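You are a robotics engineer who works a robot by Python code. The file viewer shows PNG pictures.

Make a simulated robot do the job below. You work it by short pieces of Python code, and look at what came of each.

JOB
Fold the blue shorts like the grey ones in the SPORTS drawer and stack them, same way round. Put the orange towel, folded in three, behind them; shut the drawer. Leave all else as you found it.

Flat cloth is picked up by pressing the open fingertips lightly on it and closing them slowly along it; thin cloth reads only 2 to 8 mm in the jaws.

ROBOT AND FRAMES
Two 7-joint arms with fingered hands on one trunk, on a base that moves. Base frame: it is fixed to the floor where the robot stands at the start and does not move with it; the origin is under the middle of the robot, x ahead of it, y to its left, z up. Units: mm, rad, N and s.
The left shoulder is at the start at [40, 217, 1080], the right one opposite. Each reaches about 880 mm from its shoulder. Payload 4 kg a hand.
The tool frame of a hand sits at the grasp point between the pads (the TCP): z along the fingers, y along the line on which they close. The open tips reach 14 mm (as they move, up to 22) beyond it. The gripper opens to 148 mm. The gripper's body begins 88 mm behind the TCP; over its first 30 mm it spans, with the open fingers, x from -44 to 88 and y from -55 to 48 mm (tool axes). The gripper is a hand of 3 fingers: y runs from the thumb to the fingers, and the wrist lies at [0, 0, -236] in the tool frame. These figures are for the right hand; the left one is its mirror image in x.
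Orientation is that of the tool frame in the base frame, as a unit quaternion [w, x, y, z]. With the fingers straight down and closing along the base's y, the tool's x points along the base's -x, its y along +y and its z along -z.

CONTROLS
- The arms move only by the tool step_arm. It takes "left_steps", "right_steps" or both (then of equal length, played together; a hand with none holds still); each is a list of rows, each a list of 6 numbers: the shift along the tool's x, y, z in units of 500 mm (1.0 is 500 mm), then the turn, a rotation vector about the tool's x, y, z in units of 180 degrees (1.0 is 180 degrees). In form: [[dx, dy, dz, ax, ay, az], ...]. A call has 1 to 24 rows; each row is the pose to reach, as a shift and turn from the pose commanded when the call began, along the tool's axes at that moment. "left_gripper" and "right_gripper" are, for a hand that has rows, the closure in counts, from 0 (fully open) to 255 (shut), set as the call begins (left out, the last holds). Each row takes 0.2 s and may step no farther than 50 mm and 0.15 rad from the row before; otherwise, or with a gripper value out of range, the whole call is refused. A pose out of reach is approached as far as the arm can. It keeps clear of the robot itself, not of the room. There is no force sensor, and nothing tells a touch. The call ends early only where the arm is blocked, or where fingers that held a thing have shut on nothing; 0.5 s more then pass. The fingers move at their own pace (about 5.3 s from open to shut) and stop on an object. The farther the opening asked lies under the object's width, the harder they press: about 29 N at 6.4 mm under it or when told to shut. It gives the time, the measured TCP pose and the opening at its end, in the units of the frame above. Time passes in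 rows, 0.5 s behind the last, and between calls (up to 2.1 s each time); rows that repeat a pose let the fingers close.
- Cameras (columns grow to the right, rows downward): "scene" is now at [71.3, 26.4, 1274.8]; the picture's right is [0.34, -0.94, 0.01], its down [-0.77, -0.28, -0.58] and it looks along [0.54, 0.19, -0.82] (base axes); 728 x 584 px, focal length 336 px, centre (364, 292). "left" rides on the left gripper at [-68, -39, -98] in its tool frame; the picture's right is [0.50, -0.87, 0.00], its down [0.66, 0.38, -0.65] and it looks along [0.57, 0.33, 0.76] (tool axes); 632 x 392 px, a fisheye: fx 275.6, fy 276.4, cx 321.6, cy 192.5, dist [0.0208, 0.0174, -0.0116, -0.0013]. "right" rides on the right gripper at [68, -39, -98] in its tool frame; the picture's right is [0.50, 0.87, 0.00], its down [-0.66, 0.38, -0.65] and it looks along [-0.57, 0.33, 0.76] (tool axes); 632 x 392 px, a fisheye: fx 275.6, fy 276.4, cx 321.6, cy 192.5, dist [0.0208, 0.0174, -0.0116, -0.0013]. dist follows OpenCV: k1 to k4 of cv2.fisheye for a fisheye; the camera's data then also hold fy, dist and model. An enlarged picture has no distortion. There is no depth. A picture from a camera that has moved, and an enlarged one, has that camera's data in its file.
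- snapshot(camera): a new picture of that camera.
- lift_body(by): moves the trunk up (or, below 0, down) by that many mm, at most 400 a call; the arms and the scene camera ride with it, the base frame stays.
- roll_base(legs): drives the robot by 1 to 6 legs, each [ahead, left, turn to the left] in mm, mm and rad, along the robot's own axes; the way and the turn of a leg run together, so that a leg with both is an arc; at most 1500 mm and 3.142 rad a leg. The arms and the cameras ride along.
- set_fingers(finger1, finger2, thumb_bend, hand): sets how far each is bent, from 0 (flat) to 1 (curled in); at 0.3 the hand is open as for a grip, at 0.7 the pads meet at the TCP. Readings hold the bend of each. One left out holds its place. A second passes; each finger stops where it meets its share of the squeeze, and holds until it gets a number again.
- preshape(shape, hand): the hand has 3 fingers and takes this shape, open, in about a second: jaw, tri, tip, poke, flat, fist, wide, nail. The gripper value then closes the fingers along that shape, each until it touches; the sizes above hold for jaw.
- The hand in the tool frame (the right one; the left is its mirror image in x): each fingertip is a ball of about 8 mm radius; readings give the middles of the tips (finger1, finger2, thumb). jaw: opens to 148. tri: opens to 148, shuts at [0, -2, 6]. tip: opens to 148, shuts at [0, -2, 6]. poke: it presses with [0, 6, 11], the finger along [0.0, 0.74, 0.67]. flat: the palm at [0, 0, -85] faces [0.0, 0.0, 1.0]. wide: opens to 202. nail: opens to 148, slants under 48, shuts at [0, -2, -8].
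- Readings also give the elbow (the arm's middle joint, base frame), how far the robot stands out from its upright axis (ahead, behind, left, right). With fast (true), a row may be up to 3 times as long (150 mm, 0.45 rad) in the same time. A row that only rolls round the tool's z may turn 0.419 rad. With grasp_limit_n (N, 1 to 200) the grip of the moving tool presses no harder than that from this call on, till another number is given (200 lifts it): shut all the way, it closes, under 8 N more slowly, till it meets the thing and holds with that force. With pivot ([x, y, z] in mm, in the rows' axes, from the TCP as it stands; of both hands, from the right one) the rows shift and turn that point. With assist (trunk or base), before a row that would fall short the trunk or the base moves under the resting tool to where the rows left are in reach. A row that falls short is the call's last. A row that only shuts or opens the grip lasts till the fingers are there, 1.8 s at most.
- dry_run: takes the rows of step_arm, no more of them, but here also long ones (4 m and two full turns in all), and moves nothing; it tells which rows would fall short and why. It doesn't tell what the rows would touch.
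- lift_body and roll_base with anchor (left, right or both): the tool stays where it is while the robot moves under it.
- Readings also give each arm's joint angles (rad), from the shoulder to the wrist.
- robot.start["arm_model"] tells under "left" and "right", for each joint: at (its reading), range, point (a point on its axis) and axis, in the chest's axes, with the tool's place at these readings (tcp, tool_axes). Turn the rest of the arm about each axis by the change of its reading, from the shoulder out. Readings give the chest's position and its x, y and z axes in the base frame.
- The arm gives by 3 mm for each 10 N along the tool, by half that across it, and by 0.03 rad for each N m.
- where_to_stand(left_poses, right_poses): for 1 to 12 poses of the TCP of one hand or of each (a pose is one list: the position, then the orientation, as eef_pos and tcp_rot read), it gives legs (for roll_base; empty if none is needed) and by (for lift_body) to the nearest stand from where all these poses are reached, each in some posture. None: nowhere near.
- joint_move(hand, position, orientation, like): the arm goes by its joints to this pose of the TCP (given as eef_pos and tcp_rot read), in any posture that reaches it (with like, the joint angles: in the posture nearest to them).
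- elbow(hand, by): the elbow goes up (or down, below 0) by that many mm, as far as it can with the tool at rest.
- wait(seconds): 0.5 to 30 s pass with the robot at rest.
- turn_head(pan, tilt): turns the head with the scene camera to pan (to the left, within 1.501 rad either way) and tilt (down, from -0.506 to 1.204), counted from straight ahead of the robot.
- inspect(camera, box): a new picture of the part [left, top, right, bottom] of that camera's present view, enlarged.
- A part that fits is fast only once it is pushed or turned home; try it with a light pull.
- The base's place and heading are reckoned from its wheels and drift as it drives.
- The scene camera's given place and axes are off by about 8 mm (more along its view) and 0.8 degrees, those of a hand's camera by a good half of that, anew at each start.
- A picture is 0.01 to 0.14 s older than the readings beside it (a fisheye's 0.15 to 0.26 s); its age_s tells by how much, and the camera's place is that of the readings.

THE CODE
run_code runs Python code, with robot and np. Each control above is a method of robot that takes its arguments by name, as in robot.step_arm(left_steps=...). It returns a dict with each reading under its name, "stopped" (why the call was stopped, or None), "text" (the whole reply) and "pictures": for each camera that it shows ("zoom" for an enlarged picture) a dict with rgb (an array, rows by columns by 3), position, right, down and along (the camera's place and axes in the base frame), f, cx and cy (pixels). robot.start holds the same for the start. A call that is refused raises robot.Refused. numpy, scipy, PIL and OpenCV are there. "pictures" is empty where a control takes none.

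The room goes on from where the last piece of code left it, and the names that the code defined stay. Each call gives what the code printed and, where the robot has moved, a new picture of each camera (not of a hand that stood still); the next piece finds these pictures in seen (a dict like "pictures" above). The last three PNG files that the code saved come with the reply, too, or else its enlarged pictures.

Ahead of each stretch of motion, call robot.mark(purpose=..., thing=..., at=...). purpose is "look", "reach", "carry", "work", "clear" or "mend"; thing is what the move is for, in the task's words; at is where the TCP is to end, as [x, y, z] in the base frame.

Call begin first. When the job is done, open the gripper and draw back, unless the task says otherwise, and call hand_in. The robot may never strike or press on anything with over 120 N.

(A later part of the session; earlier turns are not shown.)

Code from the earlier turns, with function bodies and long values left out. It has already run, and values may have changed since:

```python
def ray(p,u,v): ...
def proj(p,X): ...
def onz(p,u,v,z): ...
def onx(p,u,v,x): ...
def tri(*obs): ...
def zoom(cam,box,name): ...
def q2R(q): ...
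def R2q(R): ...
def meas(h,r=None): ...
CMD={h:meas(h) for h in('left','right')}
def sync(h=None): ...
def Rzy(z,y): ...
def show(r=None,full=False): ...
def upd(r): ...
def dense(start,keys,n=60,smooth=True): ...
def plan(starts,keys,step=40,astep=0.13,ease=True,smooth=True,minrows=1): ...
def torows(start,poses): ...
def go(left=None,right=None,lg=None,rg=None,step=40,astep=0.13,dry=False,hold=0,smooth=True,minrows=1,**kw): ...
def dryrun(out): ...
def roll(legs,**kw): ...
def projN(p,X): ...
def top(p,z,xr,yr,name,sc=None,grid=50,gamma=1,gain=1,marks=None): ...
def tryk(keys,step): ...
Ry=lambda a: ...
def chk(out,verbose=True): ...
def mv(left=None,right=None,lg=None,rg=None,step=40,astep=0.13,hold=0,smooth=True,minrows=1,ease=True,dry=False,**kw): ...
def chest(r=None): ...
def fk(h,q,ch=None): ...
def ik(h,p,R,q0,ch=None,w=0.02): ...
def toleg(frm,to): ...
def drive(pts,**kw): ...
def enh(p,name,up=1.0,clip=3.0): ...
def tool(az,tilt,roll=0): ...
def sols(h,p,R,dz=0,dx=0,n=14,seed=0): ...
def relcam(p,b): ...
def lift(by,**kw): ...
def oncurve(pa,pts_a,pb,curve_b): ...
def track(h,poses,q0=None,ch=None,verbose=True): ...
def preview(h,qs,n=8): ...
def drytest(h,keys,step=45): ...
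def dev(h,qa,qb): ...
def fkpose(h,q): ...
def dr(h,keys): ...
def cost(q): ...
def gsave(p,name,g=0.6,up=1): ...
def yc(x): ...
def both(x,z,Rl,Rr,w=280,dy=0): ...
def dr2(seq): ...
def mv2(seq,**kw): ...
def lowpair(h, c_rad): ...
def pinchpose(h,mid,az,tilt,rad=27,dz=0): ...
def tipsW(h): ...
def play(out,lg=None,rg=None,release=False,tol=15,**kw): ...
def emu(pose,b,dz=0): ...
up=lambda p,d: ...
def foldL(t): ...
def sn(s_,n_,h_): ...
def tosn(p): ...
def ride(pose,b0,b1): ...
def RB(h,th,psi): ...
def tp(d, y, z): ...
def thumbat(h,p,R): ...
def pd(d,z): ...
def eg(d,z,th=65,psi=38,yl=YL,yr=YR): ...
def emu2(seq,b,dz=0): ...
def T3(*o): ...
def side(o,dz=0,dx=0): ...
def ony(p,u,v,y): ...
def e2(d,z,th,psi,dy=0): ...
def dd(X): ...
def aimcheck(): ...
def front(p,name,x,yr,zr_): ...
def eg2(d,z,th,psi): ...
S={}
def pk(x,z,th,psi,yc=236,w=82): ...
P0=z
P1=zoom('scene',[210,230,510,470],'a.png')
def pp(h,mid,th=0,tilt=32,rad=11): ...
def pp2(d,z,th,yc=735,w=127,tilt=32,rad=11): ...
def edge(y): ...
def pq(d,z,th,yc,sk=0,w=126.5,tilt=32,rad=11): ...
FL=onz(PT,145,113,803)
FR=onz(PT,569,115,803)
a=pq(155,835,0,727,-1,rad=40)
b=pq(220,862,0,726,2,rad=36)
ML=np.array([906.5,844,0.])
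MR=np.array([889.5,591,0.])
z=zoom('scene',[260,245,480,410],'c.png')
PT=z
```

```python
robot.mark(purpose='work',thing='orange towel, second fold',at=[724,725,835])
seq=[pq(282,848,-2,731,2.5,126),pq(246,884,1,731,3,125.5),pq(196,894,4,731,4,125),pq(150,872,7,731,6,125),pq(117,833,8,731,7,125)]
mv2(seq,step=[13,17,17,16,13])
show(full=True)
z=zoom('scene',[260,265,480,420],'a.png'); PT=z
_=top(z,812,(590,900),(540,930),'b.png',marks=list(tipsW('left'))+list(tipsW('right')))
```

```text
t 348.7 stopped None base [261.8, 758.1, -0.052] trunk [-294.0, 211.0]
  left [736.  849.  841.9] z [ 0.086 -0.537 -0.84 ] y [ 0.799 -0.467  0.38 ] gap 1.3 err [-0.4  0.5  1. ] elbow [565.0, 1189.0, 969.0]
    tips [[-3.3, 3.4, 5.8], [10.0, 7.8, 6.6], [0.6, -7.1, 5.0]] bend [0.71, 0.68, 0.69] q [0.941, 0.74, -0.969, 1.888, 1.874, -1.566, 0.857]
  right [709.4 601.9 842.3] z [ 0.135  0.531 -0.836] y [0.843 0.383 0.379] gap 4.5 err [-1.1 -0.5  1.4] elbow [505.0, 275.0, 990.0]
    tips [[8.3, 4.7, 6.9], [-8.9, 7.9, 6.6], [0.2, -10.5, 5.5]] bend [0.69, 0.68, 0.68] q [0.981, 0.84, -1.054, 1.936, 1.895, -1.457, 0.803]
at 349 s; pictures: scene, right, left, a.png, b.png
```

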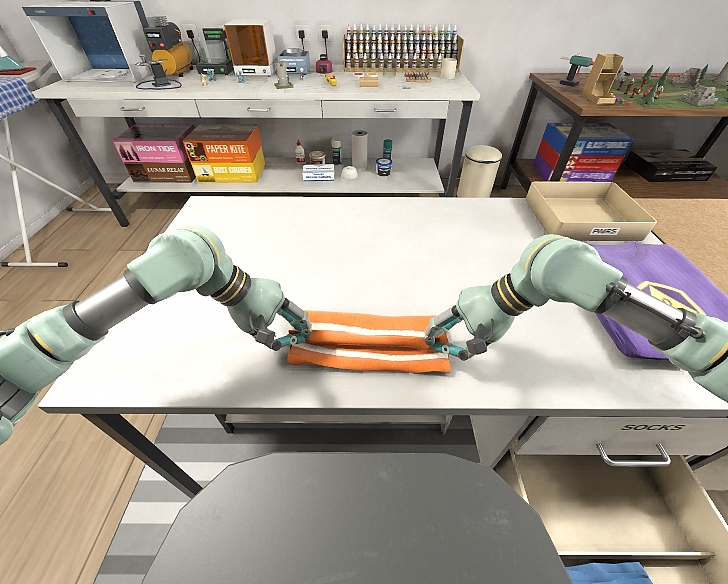

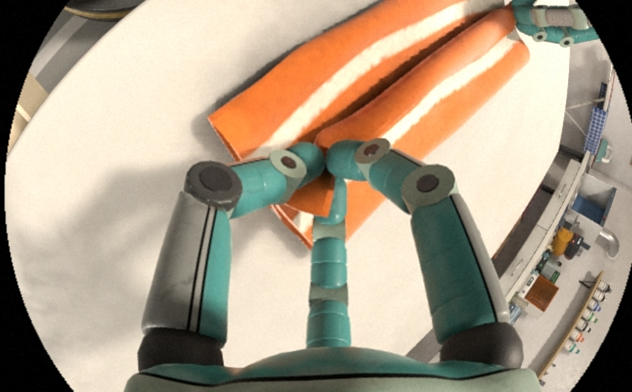

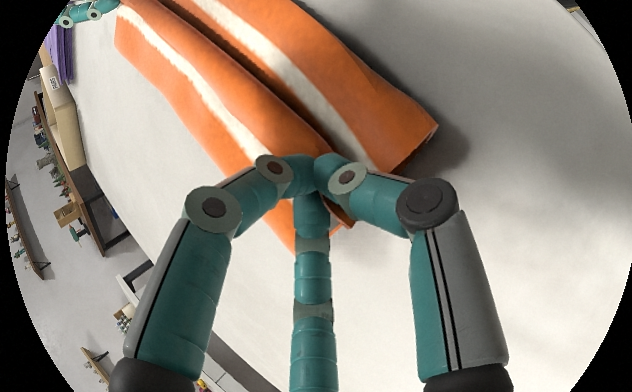

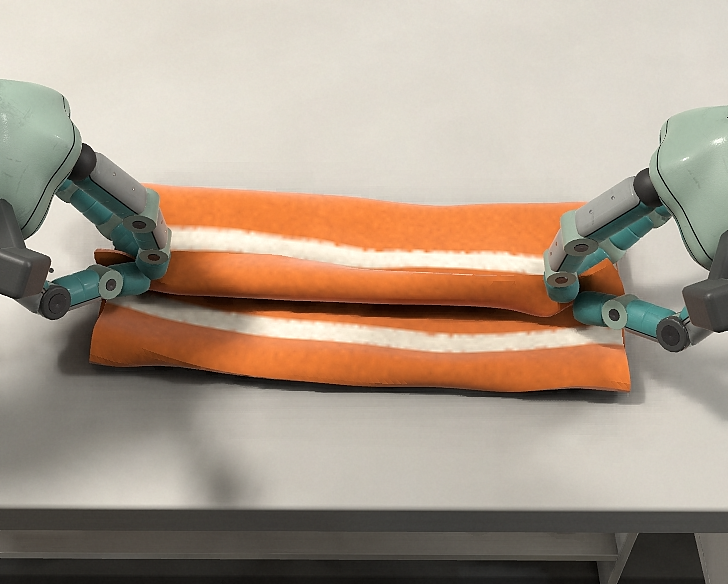

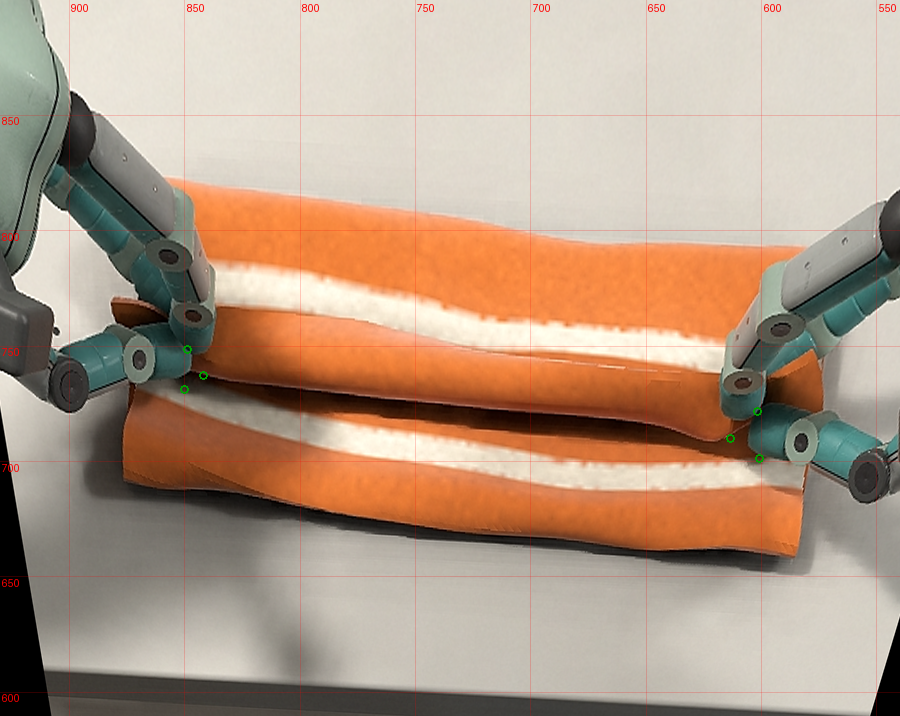

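```python
robot.mark(purpose='work',thing='orange towel, draw it to the table edge',at=[612,728,822])
r=roll([[-165,0,0]],anchor='both')
show(full=True)
seq=[pq(117,812.5,6,731,7,125),pq(5,812.5,4,731,-1,125)]
print(dr2(seq))
```

```text
t 353.1 stopped None base [100.0, 769.8, -0.051] trunk [-294.0, 212.0]
  left [736.8 849.8 841.8] z [ 0.08  -0.537 -0.84 ] y [ 0.8   -0.468  0.375] gap 1.3 err [0.4 1.3 0.9] elbow [479.0, 1085.0, 1001.0]
    tips [[-3.3, 3.4, 5.8], [10.0, 7.8, 6.6], [0.6, -7.1, 5.0]] bend [0.71, 0.68, 0.69] q [1.159, 0.398, -0.944, 1.011, 1.969, -1.662, 0.377]
  right [711.4 602.8 842.2] z [ 0.133  0.53  -0.837] y [0.842 0.385 0.378] gap 4.5 err [0.9 0.4 1.3] elbow [434.0, 384.0, 1007.0]
    tips [[8.3, 4.7, 6.9], [-8.9, 7.9, 6.6], [0.2, -10.5, 5.5]] bend [0.69, 0.68, 0.68] q [1.169, 0.492, -1.033, 1.101, 2.037, -1.6, 0.374]
['every row is in reach']
at 353 s; pictures: scene
```

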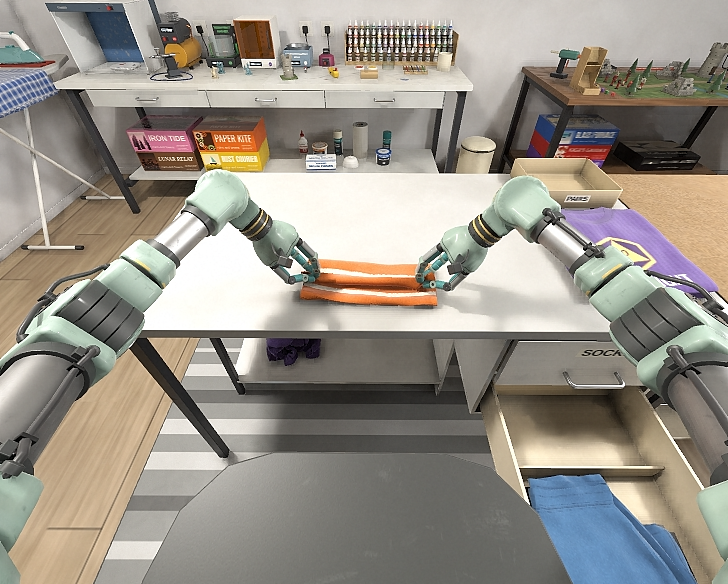

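```python
sc=seen['scene']
for uv in [(200,332.5),(360,333),(520,333)]: print(dd(onz(sc,*uv,799)))
for c in ['left','right']:
    S[c]=robot.snapshot(camera=c)['pictures'][c]
top(S['left'],799,(560,860),(660,960),'b.png'); top(S['right'],799,(560,860),(490,790),'c.png')
print(CMD['left'][0],CMD['right'][0])
sync()
```

```text
(array([ 620., 1070.,  799.]), -4)
(array([602., 750., 799.]), -6)
(array([586., 430., 799.]), -7)
[736.359 848.477 840.925] [710.522 602.402 840.925]
at 353 s; pictures: b.png, c.png
```

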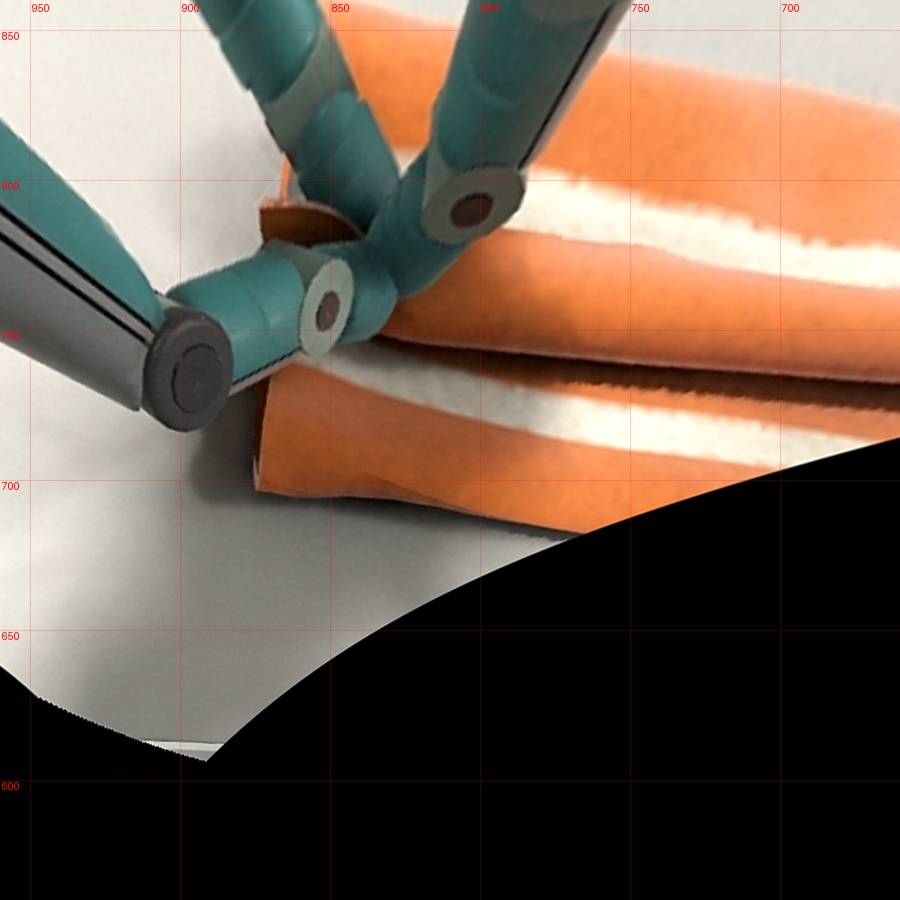

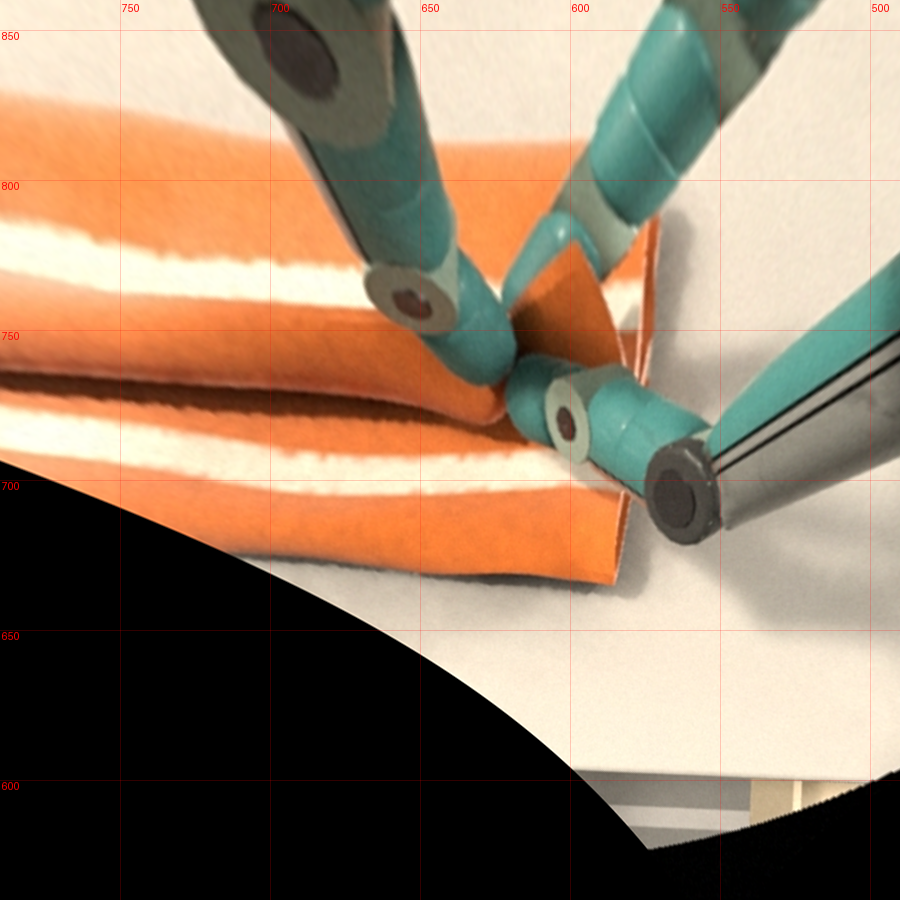

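```python
mv2([pq(117,813,6,731,7,125)],step=7)
show(); print(tipsW('left').round(1),tipsW('right').round(1))
mv2([pq(60,813,5,731,3,125)],step=11)
show()
z=zoom('scene',[270,235,470,365],'a.png'); PT=z
_=top(z,810,(540,850),(540,930),'b.png',marks=list(tipsW('left'))+list(tipsW('right')))
```

```text
t 354.5 stopped None base [100.0, 769.8, -0.051] trunk [-294.0, 212.0]
  left [736.6 847.7 824.6] z [ 0.068 -0.538 -0.84 ] y [ 0.81  -0.462  0.362] gap 1.4 err [-0.  -0.8  3.6] elbow [479.0, 1077.0, 995.1]
  right [710.2 602.9 824. ] z [ 0.115  0.529 -0.841] y [0.851 0.384 0.358] gap 4.5 err [-0.6  0.5  3. ] elbow [435.0, 392.0, 1000.0]
[[737.8 840.7 822.3]
 [749.2 847.6 817.8]
 [731.5 848.7 817.6]] [[710.7 614.6 823.3]
 [722.2 602.7 817.7]
 [701.8 601.9 815.7]]
t 356.5 stopped None base [100.0, 769.8, -0.051] trunk [-294.0, 212.0]
  left [676.1 850.5 824.3] z [ 0.058 -0.537 -0.842] y [ 0.815 -0.462  0.35 ] gap 1.4 err [ 0.3 -0.9  3.3] elbow [449.0, 1131.0, 976.0]
  right [658.4 605.4 824. ] z [ 0.104  0.529 -0.842] y [0.857 0.382 0.346] gap 4.5 err [0.4 0.5 3. ] elbow [405.0, 350.0, 990.0]
at 357 s; pictures: scene, right, left, a.png, b.png
```

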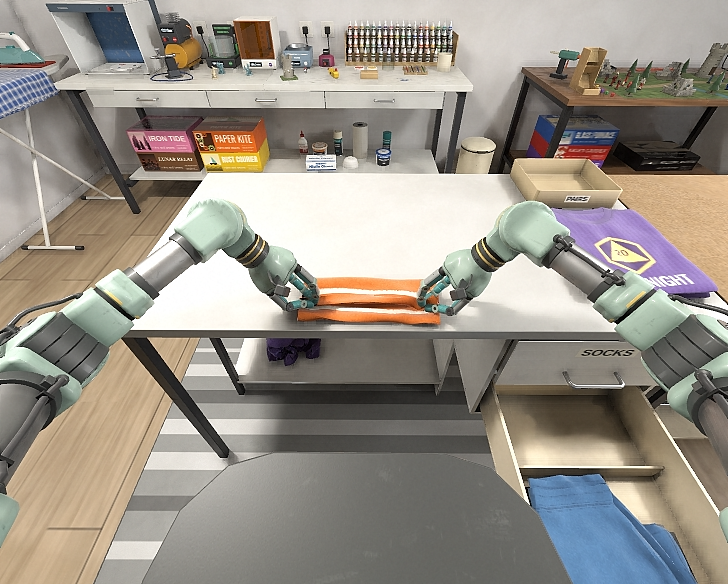

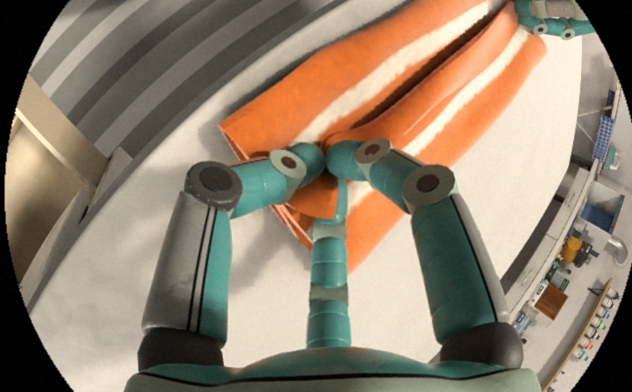

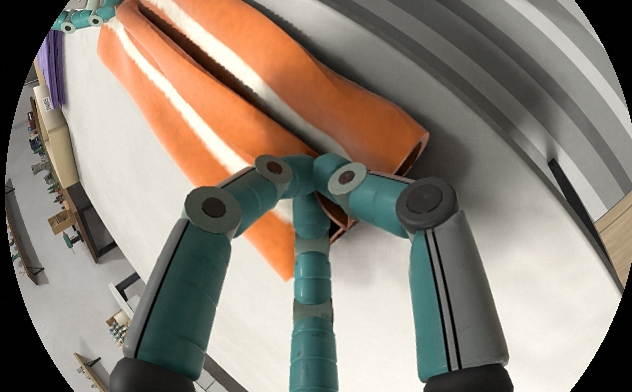

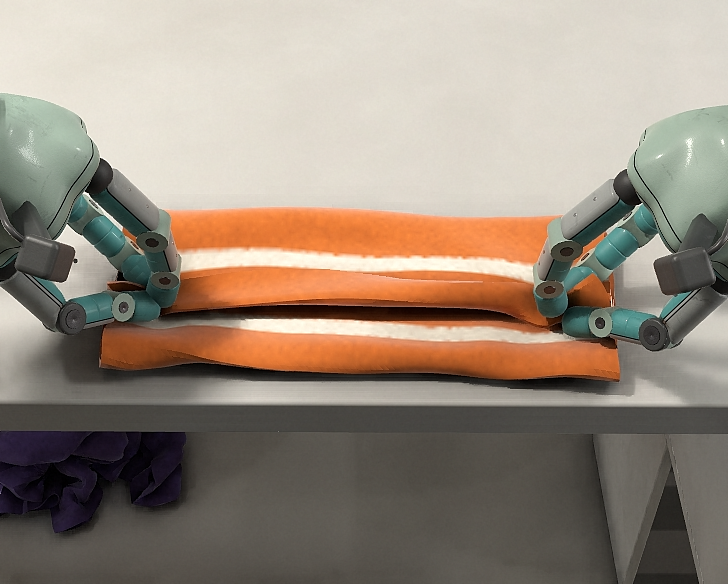

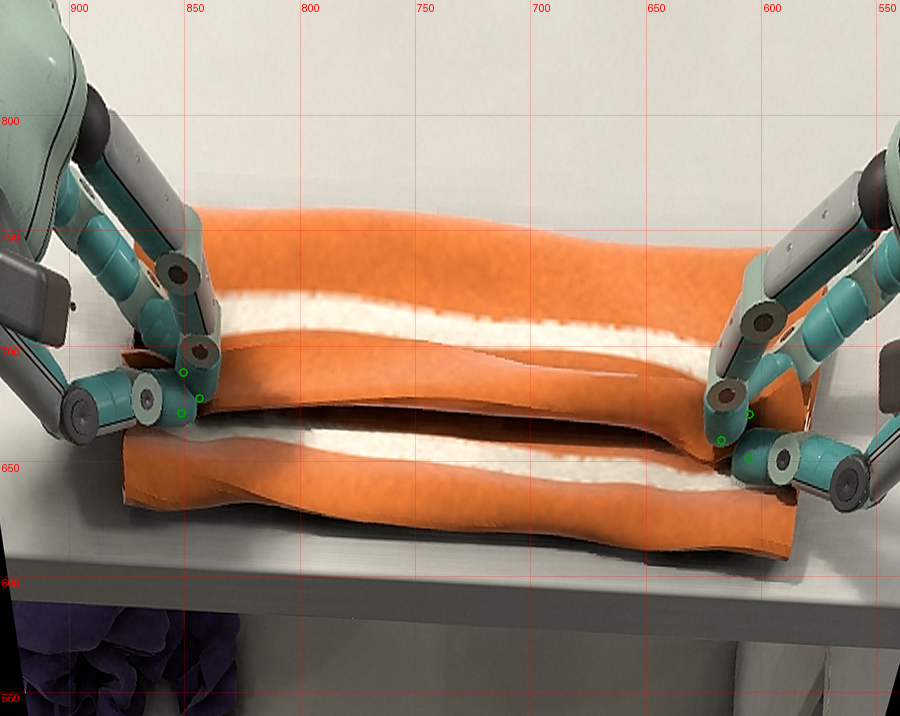

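```python
mv2([pq(7,813.5,3,731,-1.5,125)],step=10)
robot.mark(purpose='clear',thing='orange towel',at=[570,733,850])
mv2([pq(7,827,3,731,-1.5,125)],step=7,ease=False)
mv2([pq(3,830,0,731,-1.5,125,rad=40)],lg=145,rg=145,minrows=8,ease=False,hold=1,release=True)
show()
z=zoom('scene',[270,255,470,385],'a.png'); PT=z
```

```text
t 361.4 stopped None base [100.0, 769.8, -0.051] trunk [-294.0, 212.0]
  left [613.9 842.6 845.6] z [-0.022 -0.531 -0.847] y [ 0.844 -0.465  0.269] gap 63.1 err [-0.6  0.6 -0.1] elbow [439.0, 1159.0, 988.0]
  right [606.  619.7 845.8] z [ 0.026  0.529 -0.848] y [0.886 0.38  0.265] gap 63.1 err [-0.8  0.   0.1] elbow [395.0, 328.0, 1004.0]
at 362 s; pictures: scene, right, left, a.png
```

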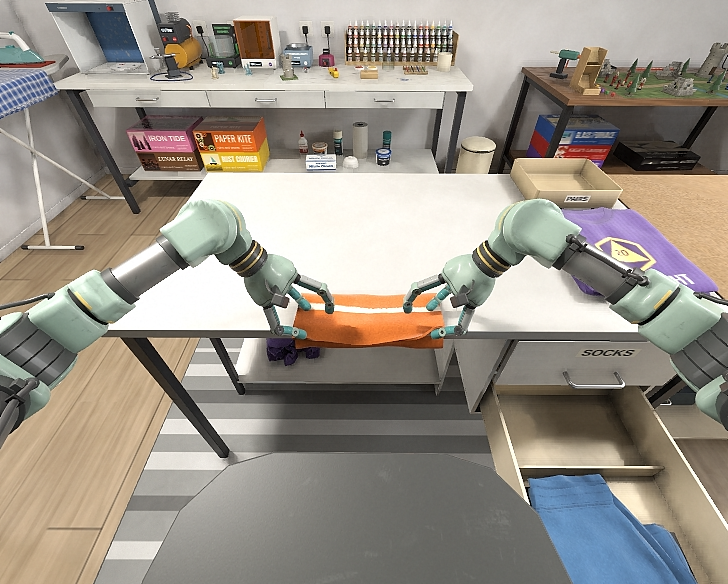

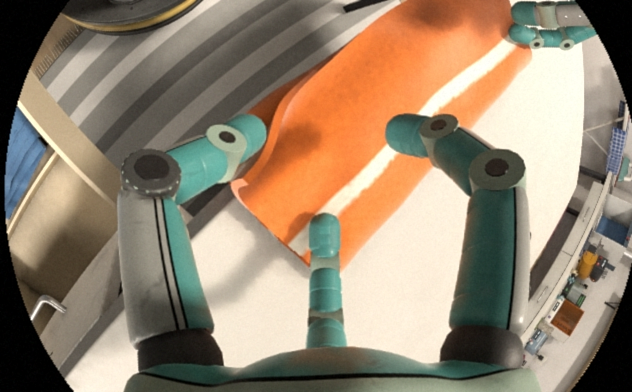

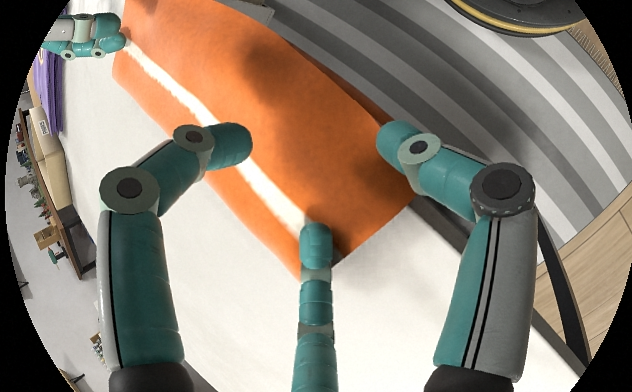

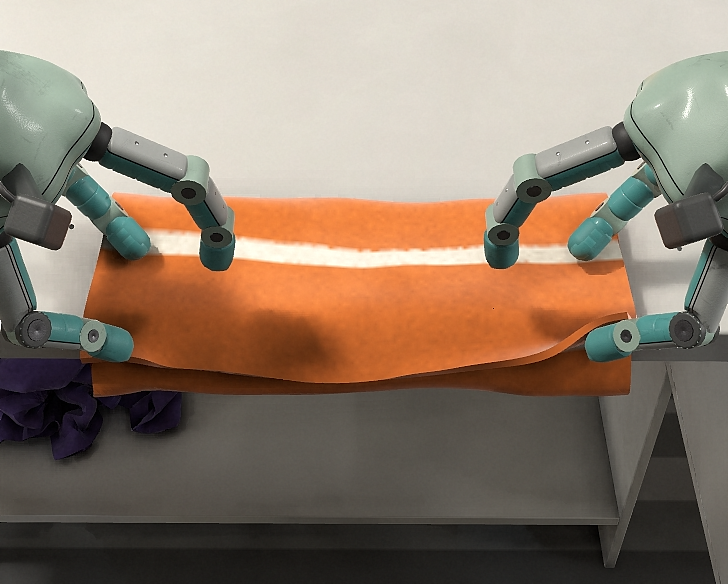

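```python
YG=731
def eg3(d,z,th,psi,w=95): return eg(d,z,th,psi,yl=YG+w,yr=YG-w)
seq=[pq(-42,846,8,731,0,122,rad=40),eg3(-85,850,45,24,105),eg3(-78,806,76,20)]
print(mv2(seq,step=[16,25,22],dry=True))
print(dr2(seq+[eg3(-20,803,80,20),eg3(-10,900,60,18),eg3(20,960,50,18)]))
```

```text
14 rows: ['left hand would fall short: row 10, 11 (row 10: joint 4 at its end (1 is at the shoulder); short by 5.0 mm and 0.122 rad; another posture of the arm reaches the last pose; with assist the robot looks for a place from which the rows are in reach)', 'right hand would fall short: row 10, 11 (row 10: joint 4 at its end (1 is at the shoulder); short by 5.0 mm and 0.122 rad; another posture of the arm reaches the last pose; with assist the robot looks for a place from which the rows are in reach)']
False
['right hand would fall short: row 3 (row 3: joint 4 at its end (1 is at the shoulder); short by 40.0 mm and 0.524 rad; another posture of the arm reaches the last pose; wi']
at 362 s; pictures: scene
```

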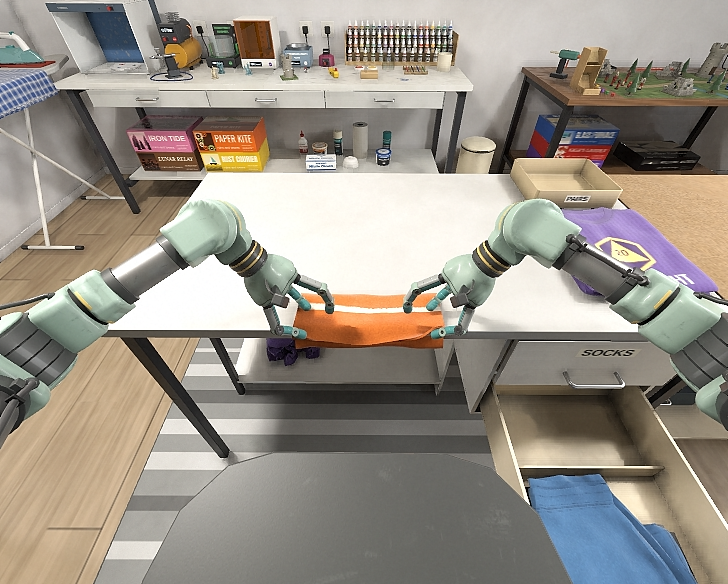

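```python
robot.mark(purpose='reach',thing='folded orange towel',at=[587,732,803])
roll([[-70,0,0]]); sync(); show()
seq=[eg3(-92,838,40,25,105),eg3(-78,806,76,20)]
print(mv2(seq,step=[25,22],dry=True))
print(dr2(seq+[eg3(-20,803,80,20),eg3(-10,900,60,18),eg3(20,960,50,18)]))
z=zoom('scene',[270,235,470,365],'a.png'); PT=z
```

```text
t 364.6 stopped None base [27.1, 771.8, -0.043] trunk [-294.0, 212.0]
  left [542.9 845.6 845.6] z [-0.023 -0.531 -0.847] y [ 0.844 -0.465  0.268] gap 63.1 err [0. 0. 0.] elbow [368.0, 1162.0, 988.0]
  right [535.1 622.5 845.8] z [ 0.024  0.53  -0.847] y [0.886 0.381 0.264] gap 63.1 err [0. 0. 0.] elbow [324.0, 331.0, 1004.0]
11 rows: ['every row is in reach']
True
['every row is in reach']
at 365 s; pictures: scene, right, left, a.png
```

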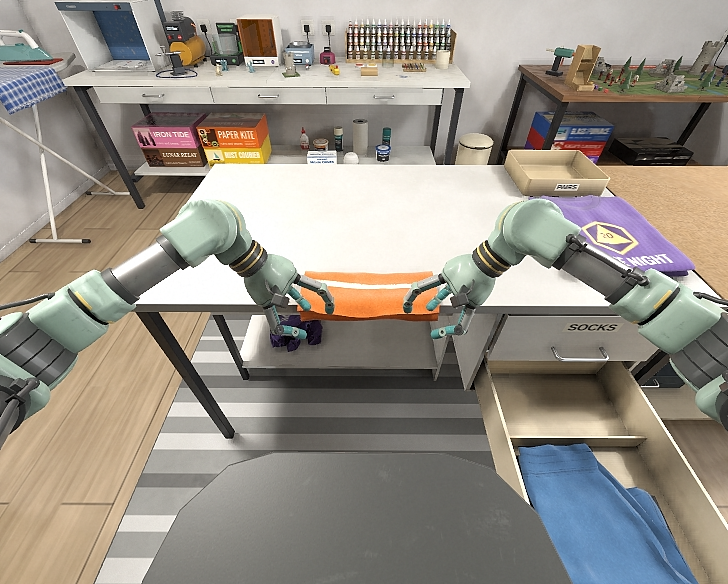

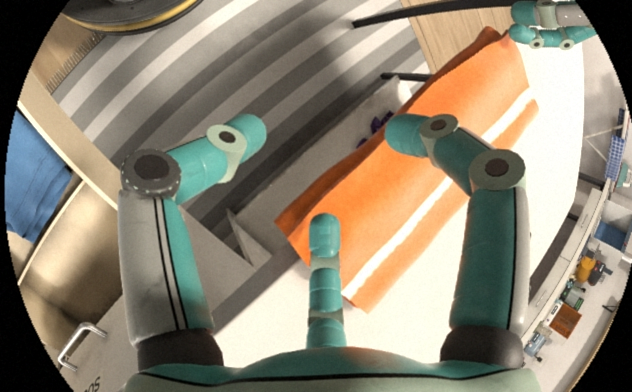

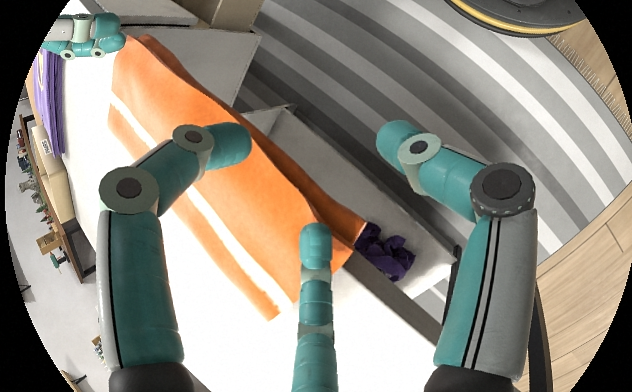

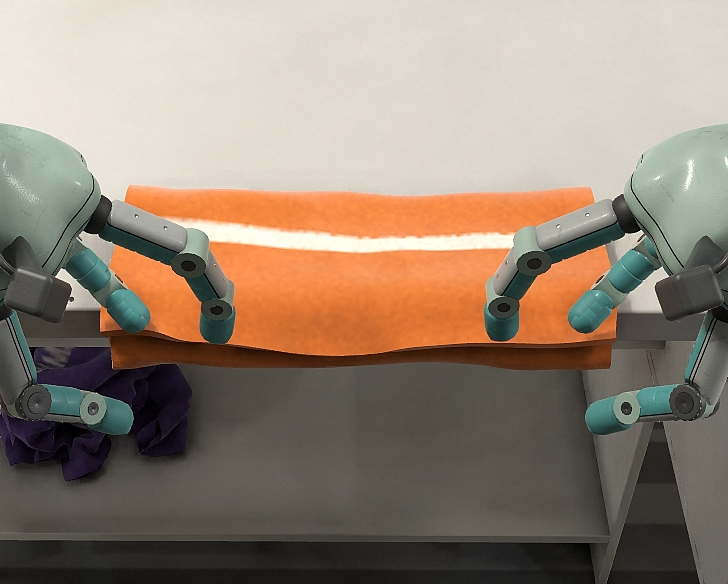

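```python
ZL=zoom('left',[240,170,400,330],'a.png'); ZR=zoom('right',[240,170,400,330],'b.png')
```

```text
at 365 s; pictures: a.png, b.png
```

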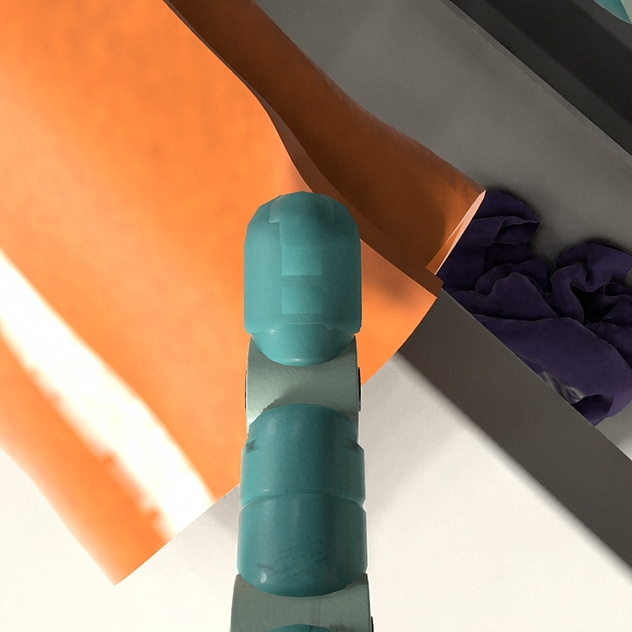

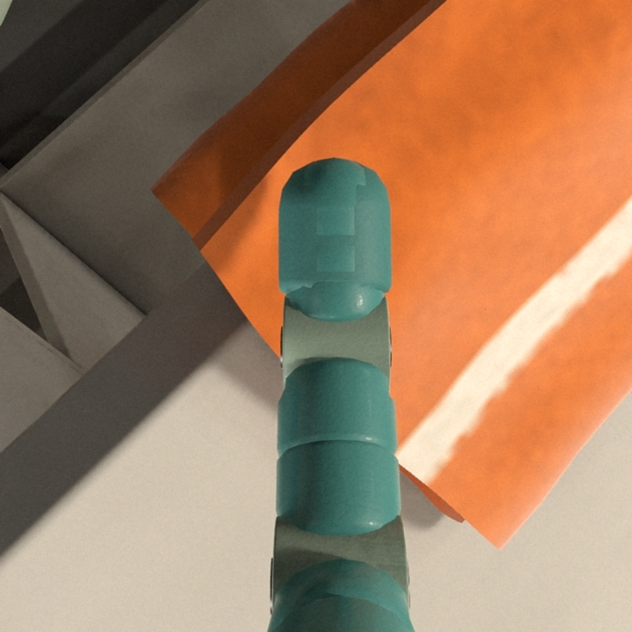

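```python
for n,a,b,Z in [('hem L',(100,331),(438,295),ZL),('crease L',(112,368),(484,191),ZL),('far L',(128,186),(116,584),ZL),('hem R',(617,339),(200,250),ZR),('crease R',(611,368),(153,191),ZR),('far R',(592,187),(499,547),ZR)]:
    X,e=tri((PT,*a),(Z,*b)); print(n,dd(X),e)
print(dd(onz(ZL,400,352,799)),dd(onz(ZL,630,578,799)),dd(onz(ZR,246,320,799)),dd(onz(ZR,0,557,799)),dd(onz(PT,10,310,799)),dd(onz(PT,640,313,799)))
print(dd(onz(PT,360,355,800)),dd(onz(PT,230,343,803)),dd(onz(PT,500,343,803)))
```

```text
hem L (array([590., 881., 809.]), -25) [0.9, 0.9]
crease L (array([583., 877., 784.]), -32) [1.1, 1.1]
far L (array([679., 869., 840.]), 65) [1.1, 1.1]
hem R (array([566., 588., 813.]), -35) [1.5, 1.5]
crease R (array([571., 586., 782.]), -30) [1.7, 1.7]
far R (array([679., 582., 825.]), 79) [1.7, 1.7]
(array([617., 884., 799.]), 2) (array([622., 946., 799.]), 4) (array([599., 582., 799.]), -2) (array([597., 517., 799.]), -1) (array([617., 939., 799.]), 0) (array([596., 565., 799.]), -3)
(array([571., 733., 800.]), -37) (array([581., 807., 803.]), -30) (array([573., 652., 803.]), -30)
at 365 s; pictures: none, as the robot has not moved
```

```python
YG=732
seq=[eg3(-88,834,38,24,103),eg3(-66,812,62,18),eg3(-13,812,65,18)]
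mv2(seq,lg=110,rg=110,step=[25,22,13])
show(full=True); print([dd(t) for t in tipsW('left')],[dd(t) for t in tipsW('right')])
for c in ['left','right']:
    S[c]=robot.snapshot(camera=c)['pictures'][c]
gsave(S['left'],'b.png',0.7,1.5); gsave(S['right'],'c.png',0.7,1.5)
z=zoom('scene',[270,245,470,375],'a.png'); PT=z
```

```text
t 368.7 stopped None base [27.3, 771.8, -0.043] trunk [-294.0, 212.0]
  left [598.6 827.5 812.2] z [ 0.845 -0.35  -0.405] y [ 0.426 -0.019  0.904] gap 83.1 err [-0.7 -0.1  0.2] elbow [282.0, 1153.0, 870.0]
    tips [[-43.7, 25.1, 5.0], [42.4, 24.4, 5.5], [0.3, -49.6, 6.0]] bend [0.48, 0.48, 0.48] q [0.609, 0.579, -1.04, 1.97, 0.262, -1.121, 1.426]
  right [588.9 638.3 811.4] z [ 0.876  0.269 -0.4  ] y [ 0.421 -0.022  0.907] gap 83.5 err [-1.3  0.7 -0.6] elbow [241.0, 344.0, 884.0]
    tips [[43.1, 25.3, 5.9], [-43.1, 24.5, 5.7], [-0.5, -50.3, 5.5]] bend [0.47, 0.47, 0.47] q [0.635, 0.648, -1.084, 1.977, 0.237, -1.066, 1.473]
[(array([599., 784., 839.]), -11), (array([627., 865., 826.]), 13), (array([583., 827., 765.]), -30)] [(array([595., 681., 838.]), -11), (array([614., 598., 826.]), 13), (array([573., 640., 764.]), -31)]
at 369 s; pictures: scene, right, left, b.png, c.png, a.png
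```

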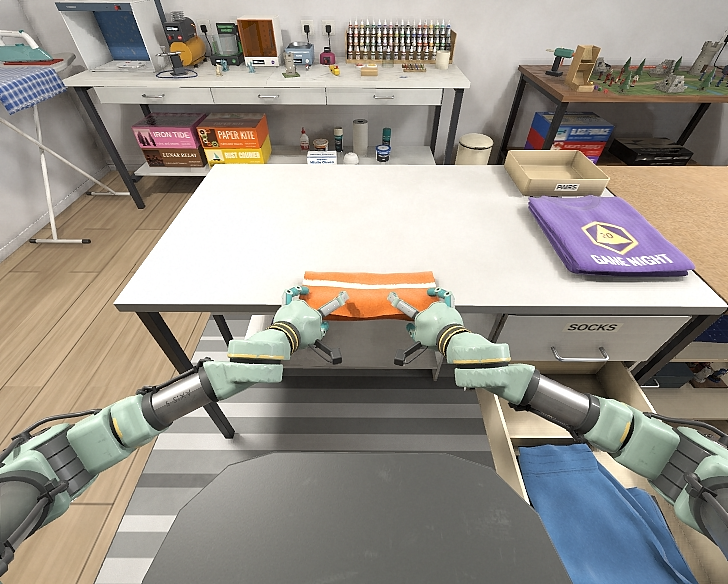

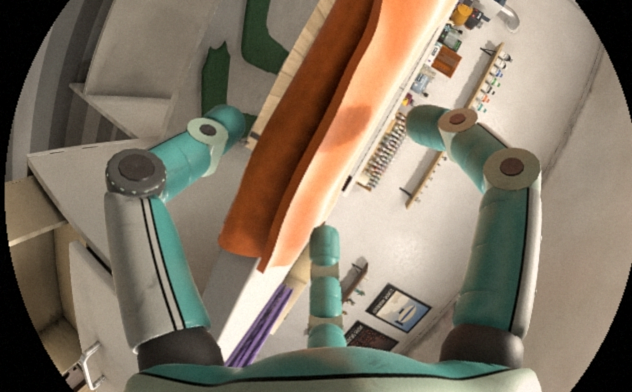

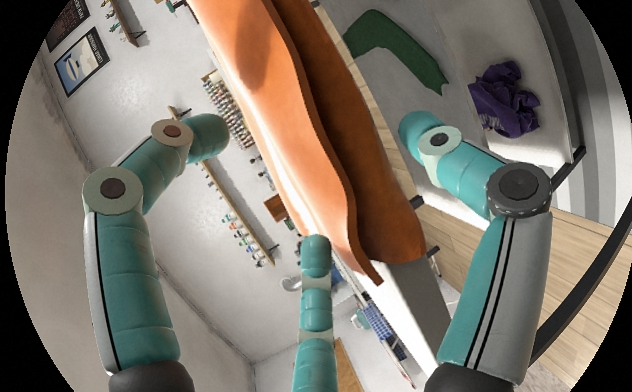

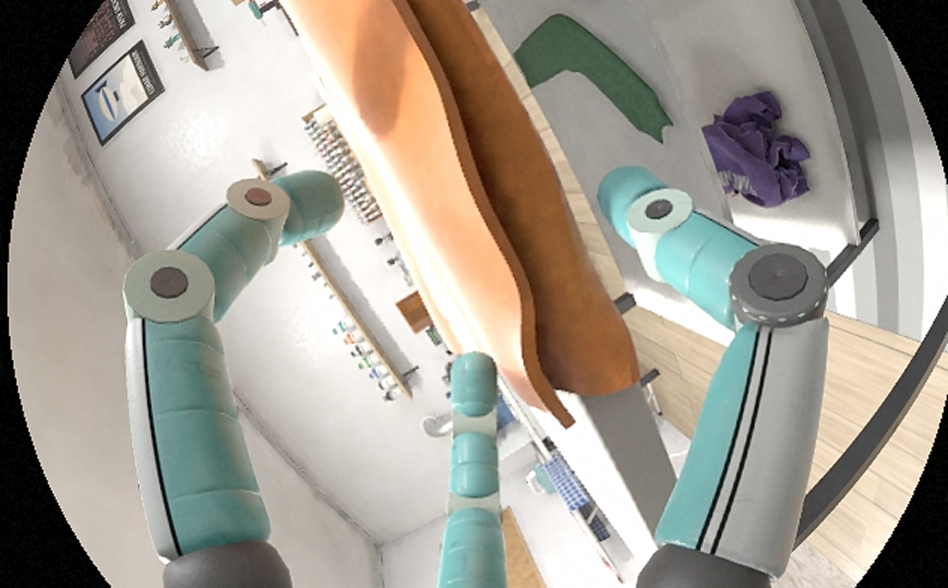

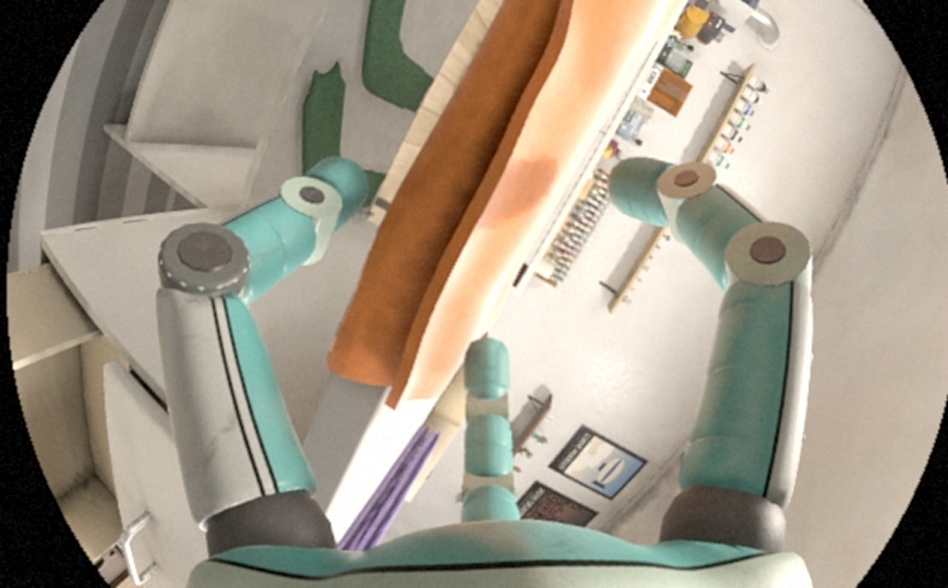

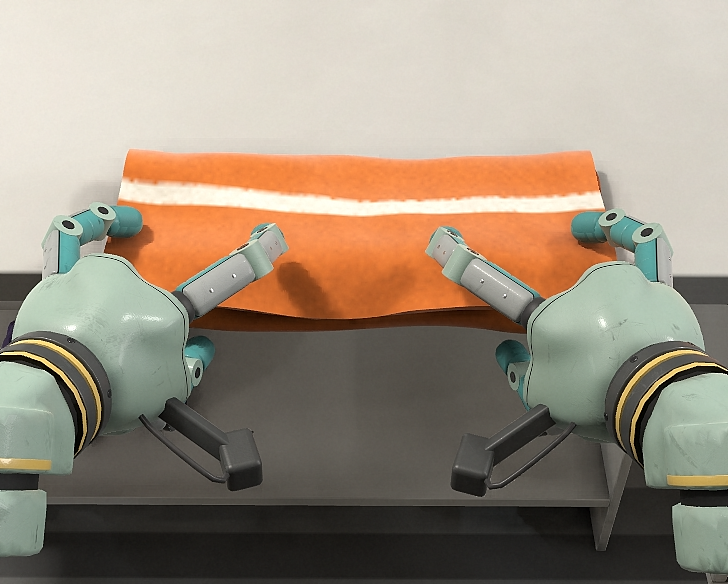

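```python
mv2([eg3(2,815,65,18)],step=8,ease=False)
mv2([eg3(-12,812,65,18)],lg=255,rg=255,minrows=11,ease=False,hold=4)
show(full=True); print([dd(t) for t in tipsW('left')],[dd(t) for t in tipsW('right')])
z=zoom('left',[230,90,450,310],'b.png'); gsave(z,'b.png',0.7)
z=zoom('right',[200,90,420,310],'c.png'); gsave(z,'c.png',0.7)
z=zoom('scene',[270,245,470,375],'a.png'); PT=z
```

```text
t 373.1 stopped None base [27.3, 771.8, -0.043] trunk [-294.0, 212.0]
  left [598.4 825.2 812.4] z [ 0.844 -0.355 -0.402] y [ 0.424 -0.017  0.906] gap 9.8 err [-1.9 -2.4  0.4] elbow [284.0, 1153.0, 871.0]
    tips [[-13.1, 9.0, 5.7], [10.3, 10.3, 4.8], [-0.6, -9.6, 4.9]] bend [0.66, 0.68, 0.69] q [0.616, 0.579, -1.052, 1.967, 0.253, -1.117, 1.438]
  right [590.2 639.8 812.5] z [ 0.877  0.271 -0.396] y [ 0.417 -0.024  0.908] gap 6.4 err [-1.   2.2  0.5] elbow [242.0, 345.0, 884.0]
    tips [[12.9, 10.1, 6.3], [-10.3, 9.0, 4.7], [0.4, -6.8, 5.8]] bend [0.65, 0.67, 0.7] q [0.635, 0.642, -1.08, 1.974, 0.241, -1.063, 1.468]
[(array([603., 811., 820.]), -9), (array([610., 833., 818.]), -2), (array([598., 823., 802.]), -14)] [(array([597., 654., 821.]), -7), (array([601., 631., 817.]), -2), (array([592., 642., 804.]), -11)]
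at 373 s; pictures: scene, right, left, b.png, c.png, a.png
```

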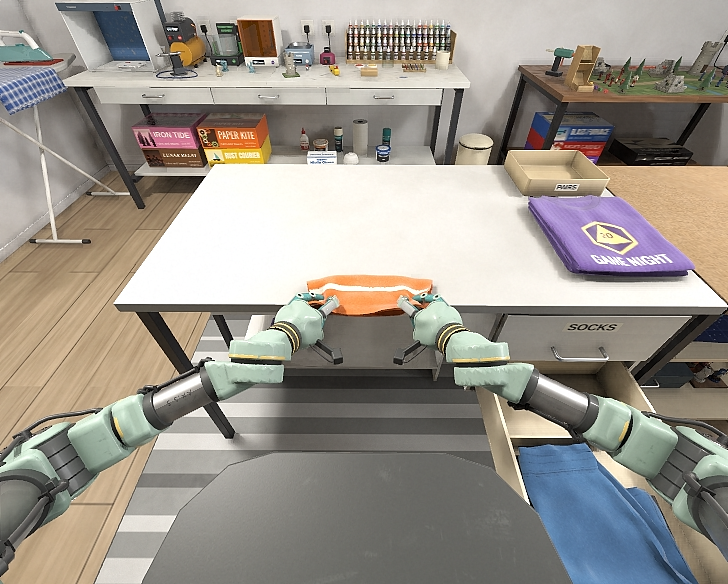

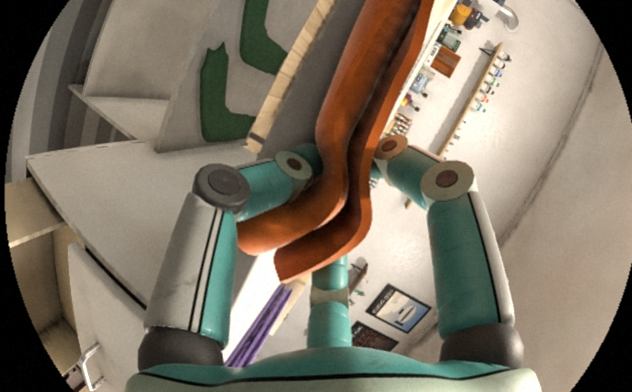

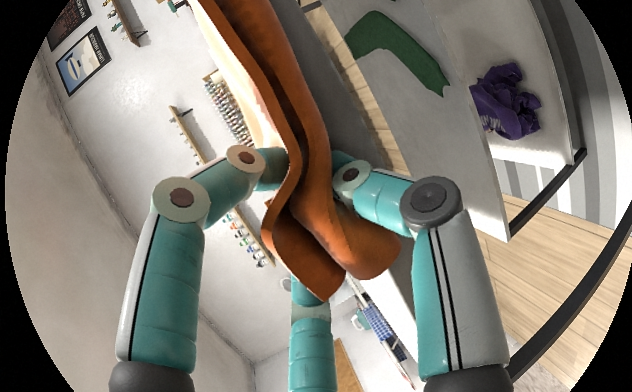

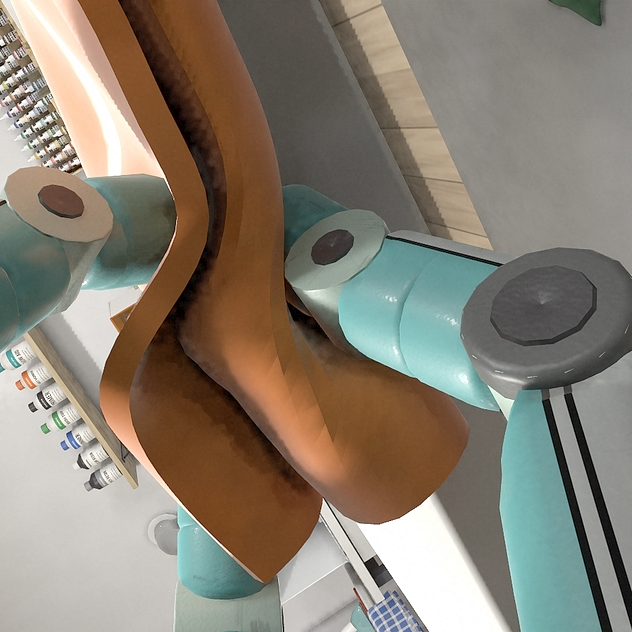

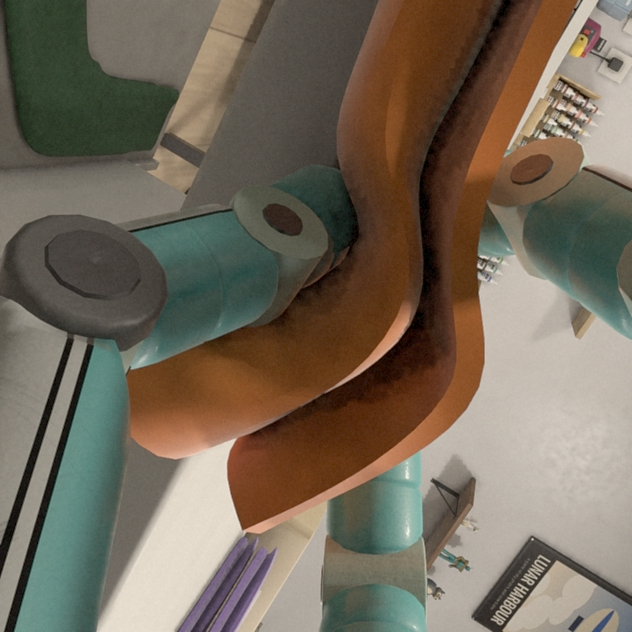

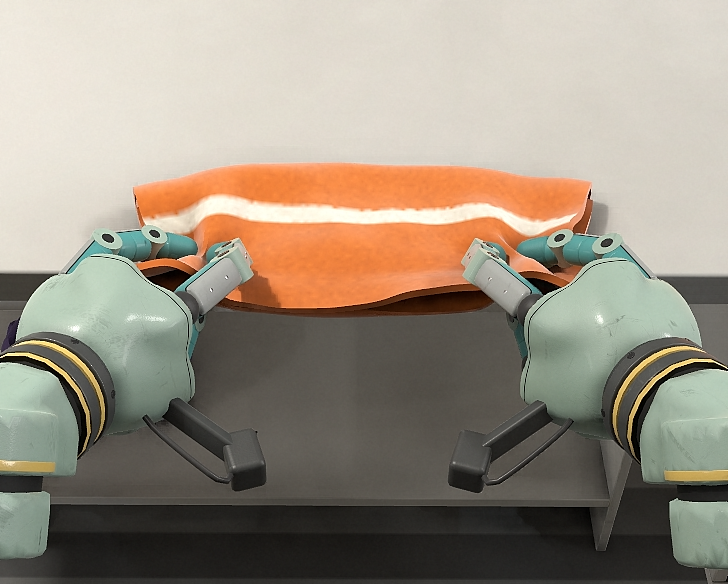

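```python
robot.mark(purpose='carry',thing='folded orange towel',at=[522,216,452])
mv2([eg3(-14,850,62,18,92),eg3(0,945,55,18,92)],step=[14,24])
show(full=True)
print('plate',tri((P0,80,549),(P1,180,404)),tri((P0,615,555),(P1,548,408)))
z=zoom('scene',[270,195,470,345],'a.png'); PT=z
```

```text
t 375.3 stopped None base [27.3, 771.8, -0.043] trunk [-294.0, 212.0]
  left [610.2 823.4 943.8] z [ 0.766 -0.345 -0.543] y [ 0.571 -0.023  0.821] gap 9.6 err [-2.  -0.6 -1.2] elbow [358.0, 1142.0, 947.0]
    tips [[-12.5, 7.8, 5.2], [10.3, 10.3, 4.8], [-0.6, -9.6, 4.9]] bend [0.67, 0.68, 0.69] q [0.941, 0.552, -0.932, 2.087, 0.96, -1.618, 1.497]
  right [602.2 641.3 944.1] z [ 0.795  0.268 -0.544] y [ 0.571 -0.028  0.82 ] gap 6.2 err [-1.1  1.3 -0.9] elbow [314.0, 344.0, 966.0]
    tips [[12.7, 8.2, 6.2], [-10.3, 9.0, 4.7], [0.3, -8.1, 5.6]] bend [0.66, 0.68, 0.7] q [0.986, 0.632, -0.991, 2.093, 0.967, -1.536, 1.503]
plate (array([ 80.636, 384.307, 625.75 ]), [36.1, 36.1]) (array([ 62.351,  97.068, 627.179]), [33.0, 33.0])
at 375 s; pictures: scene, right, left, a.png
```

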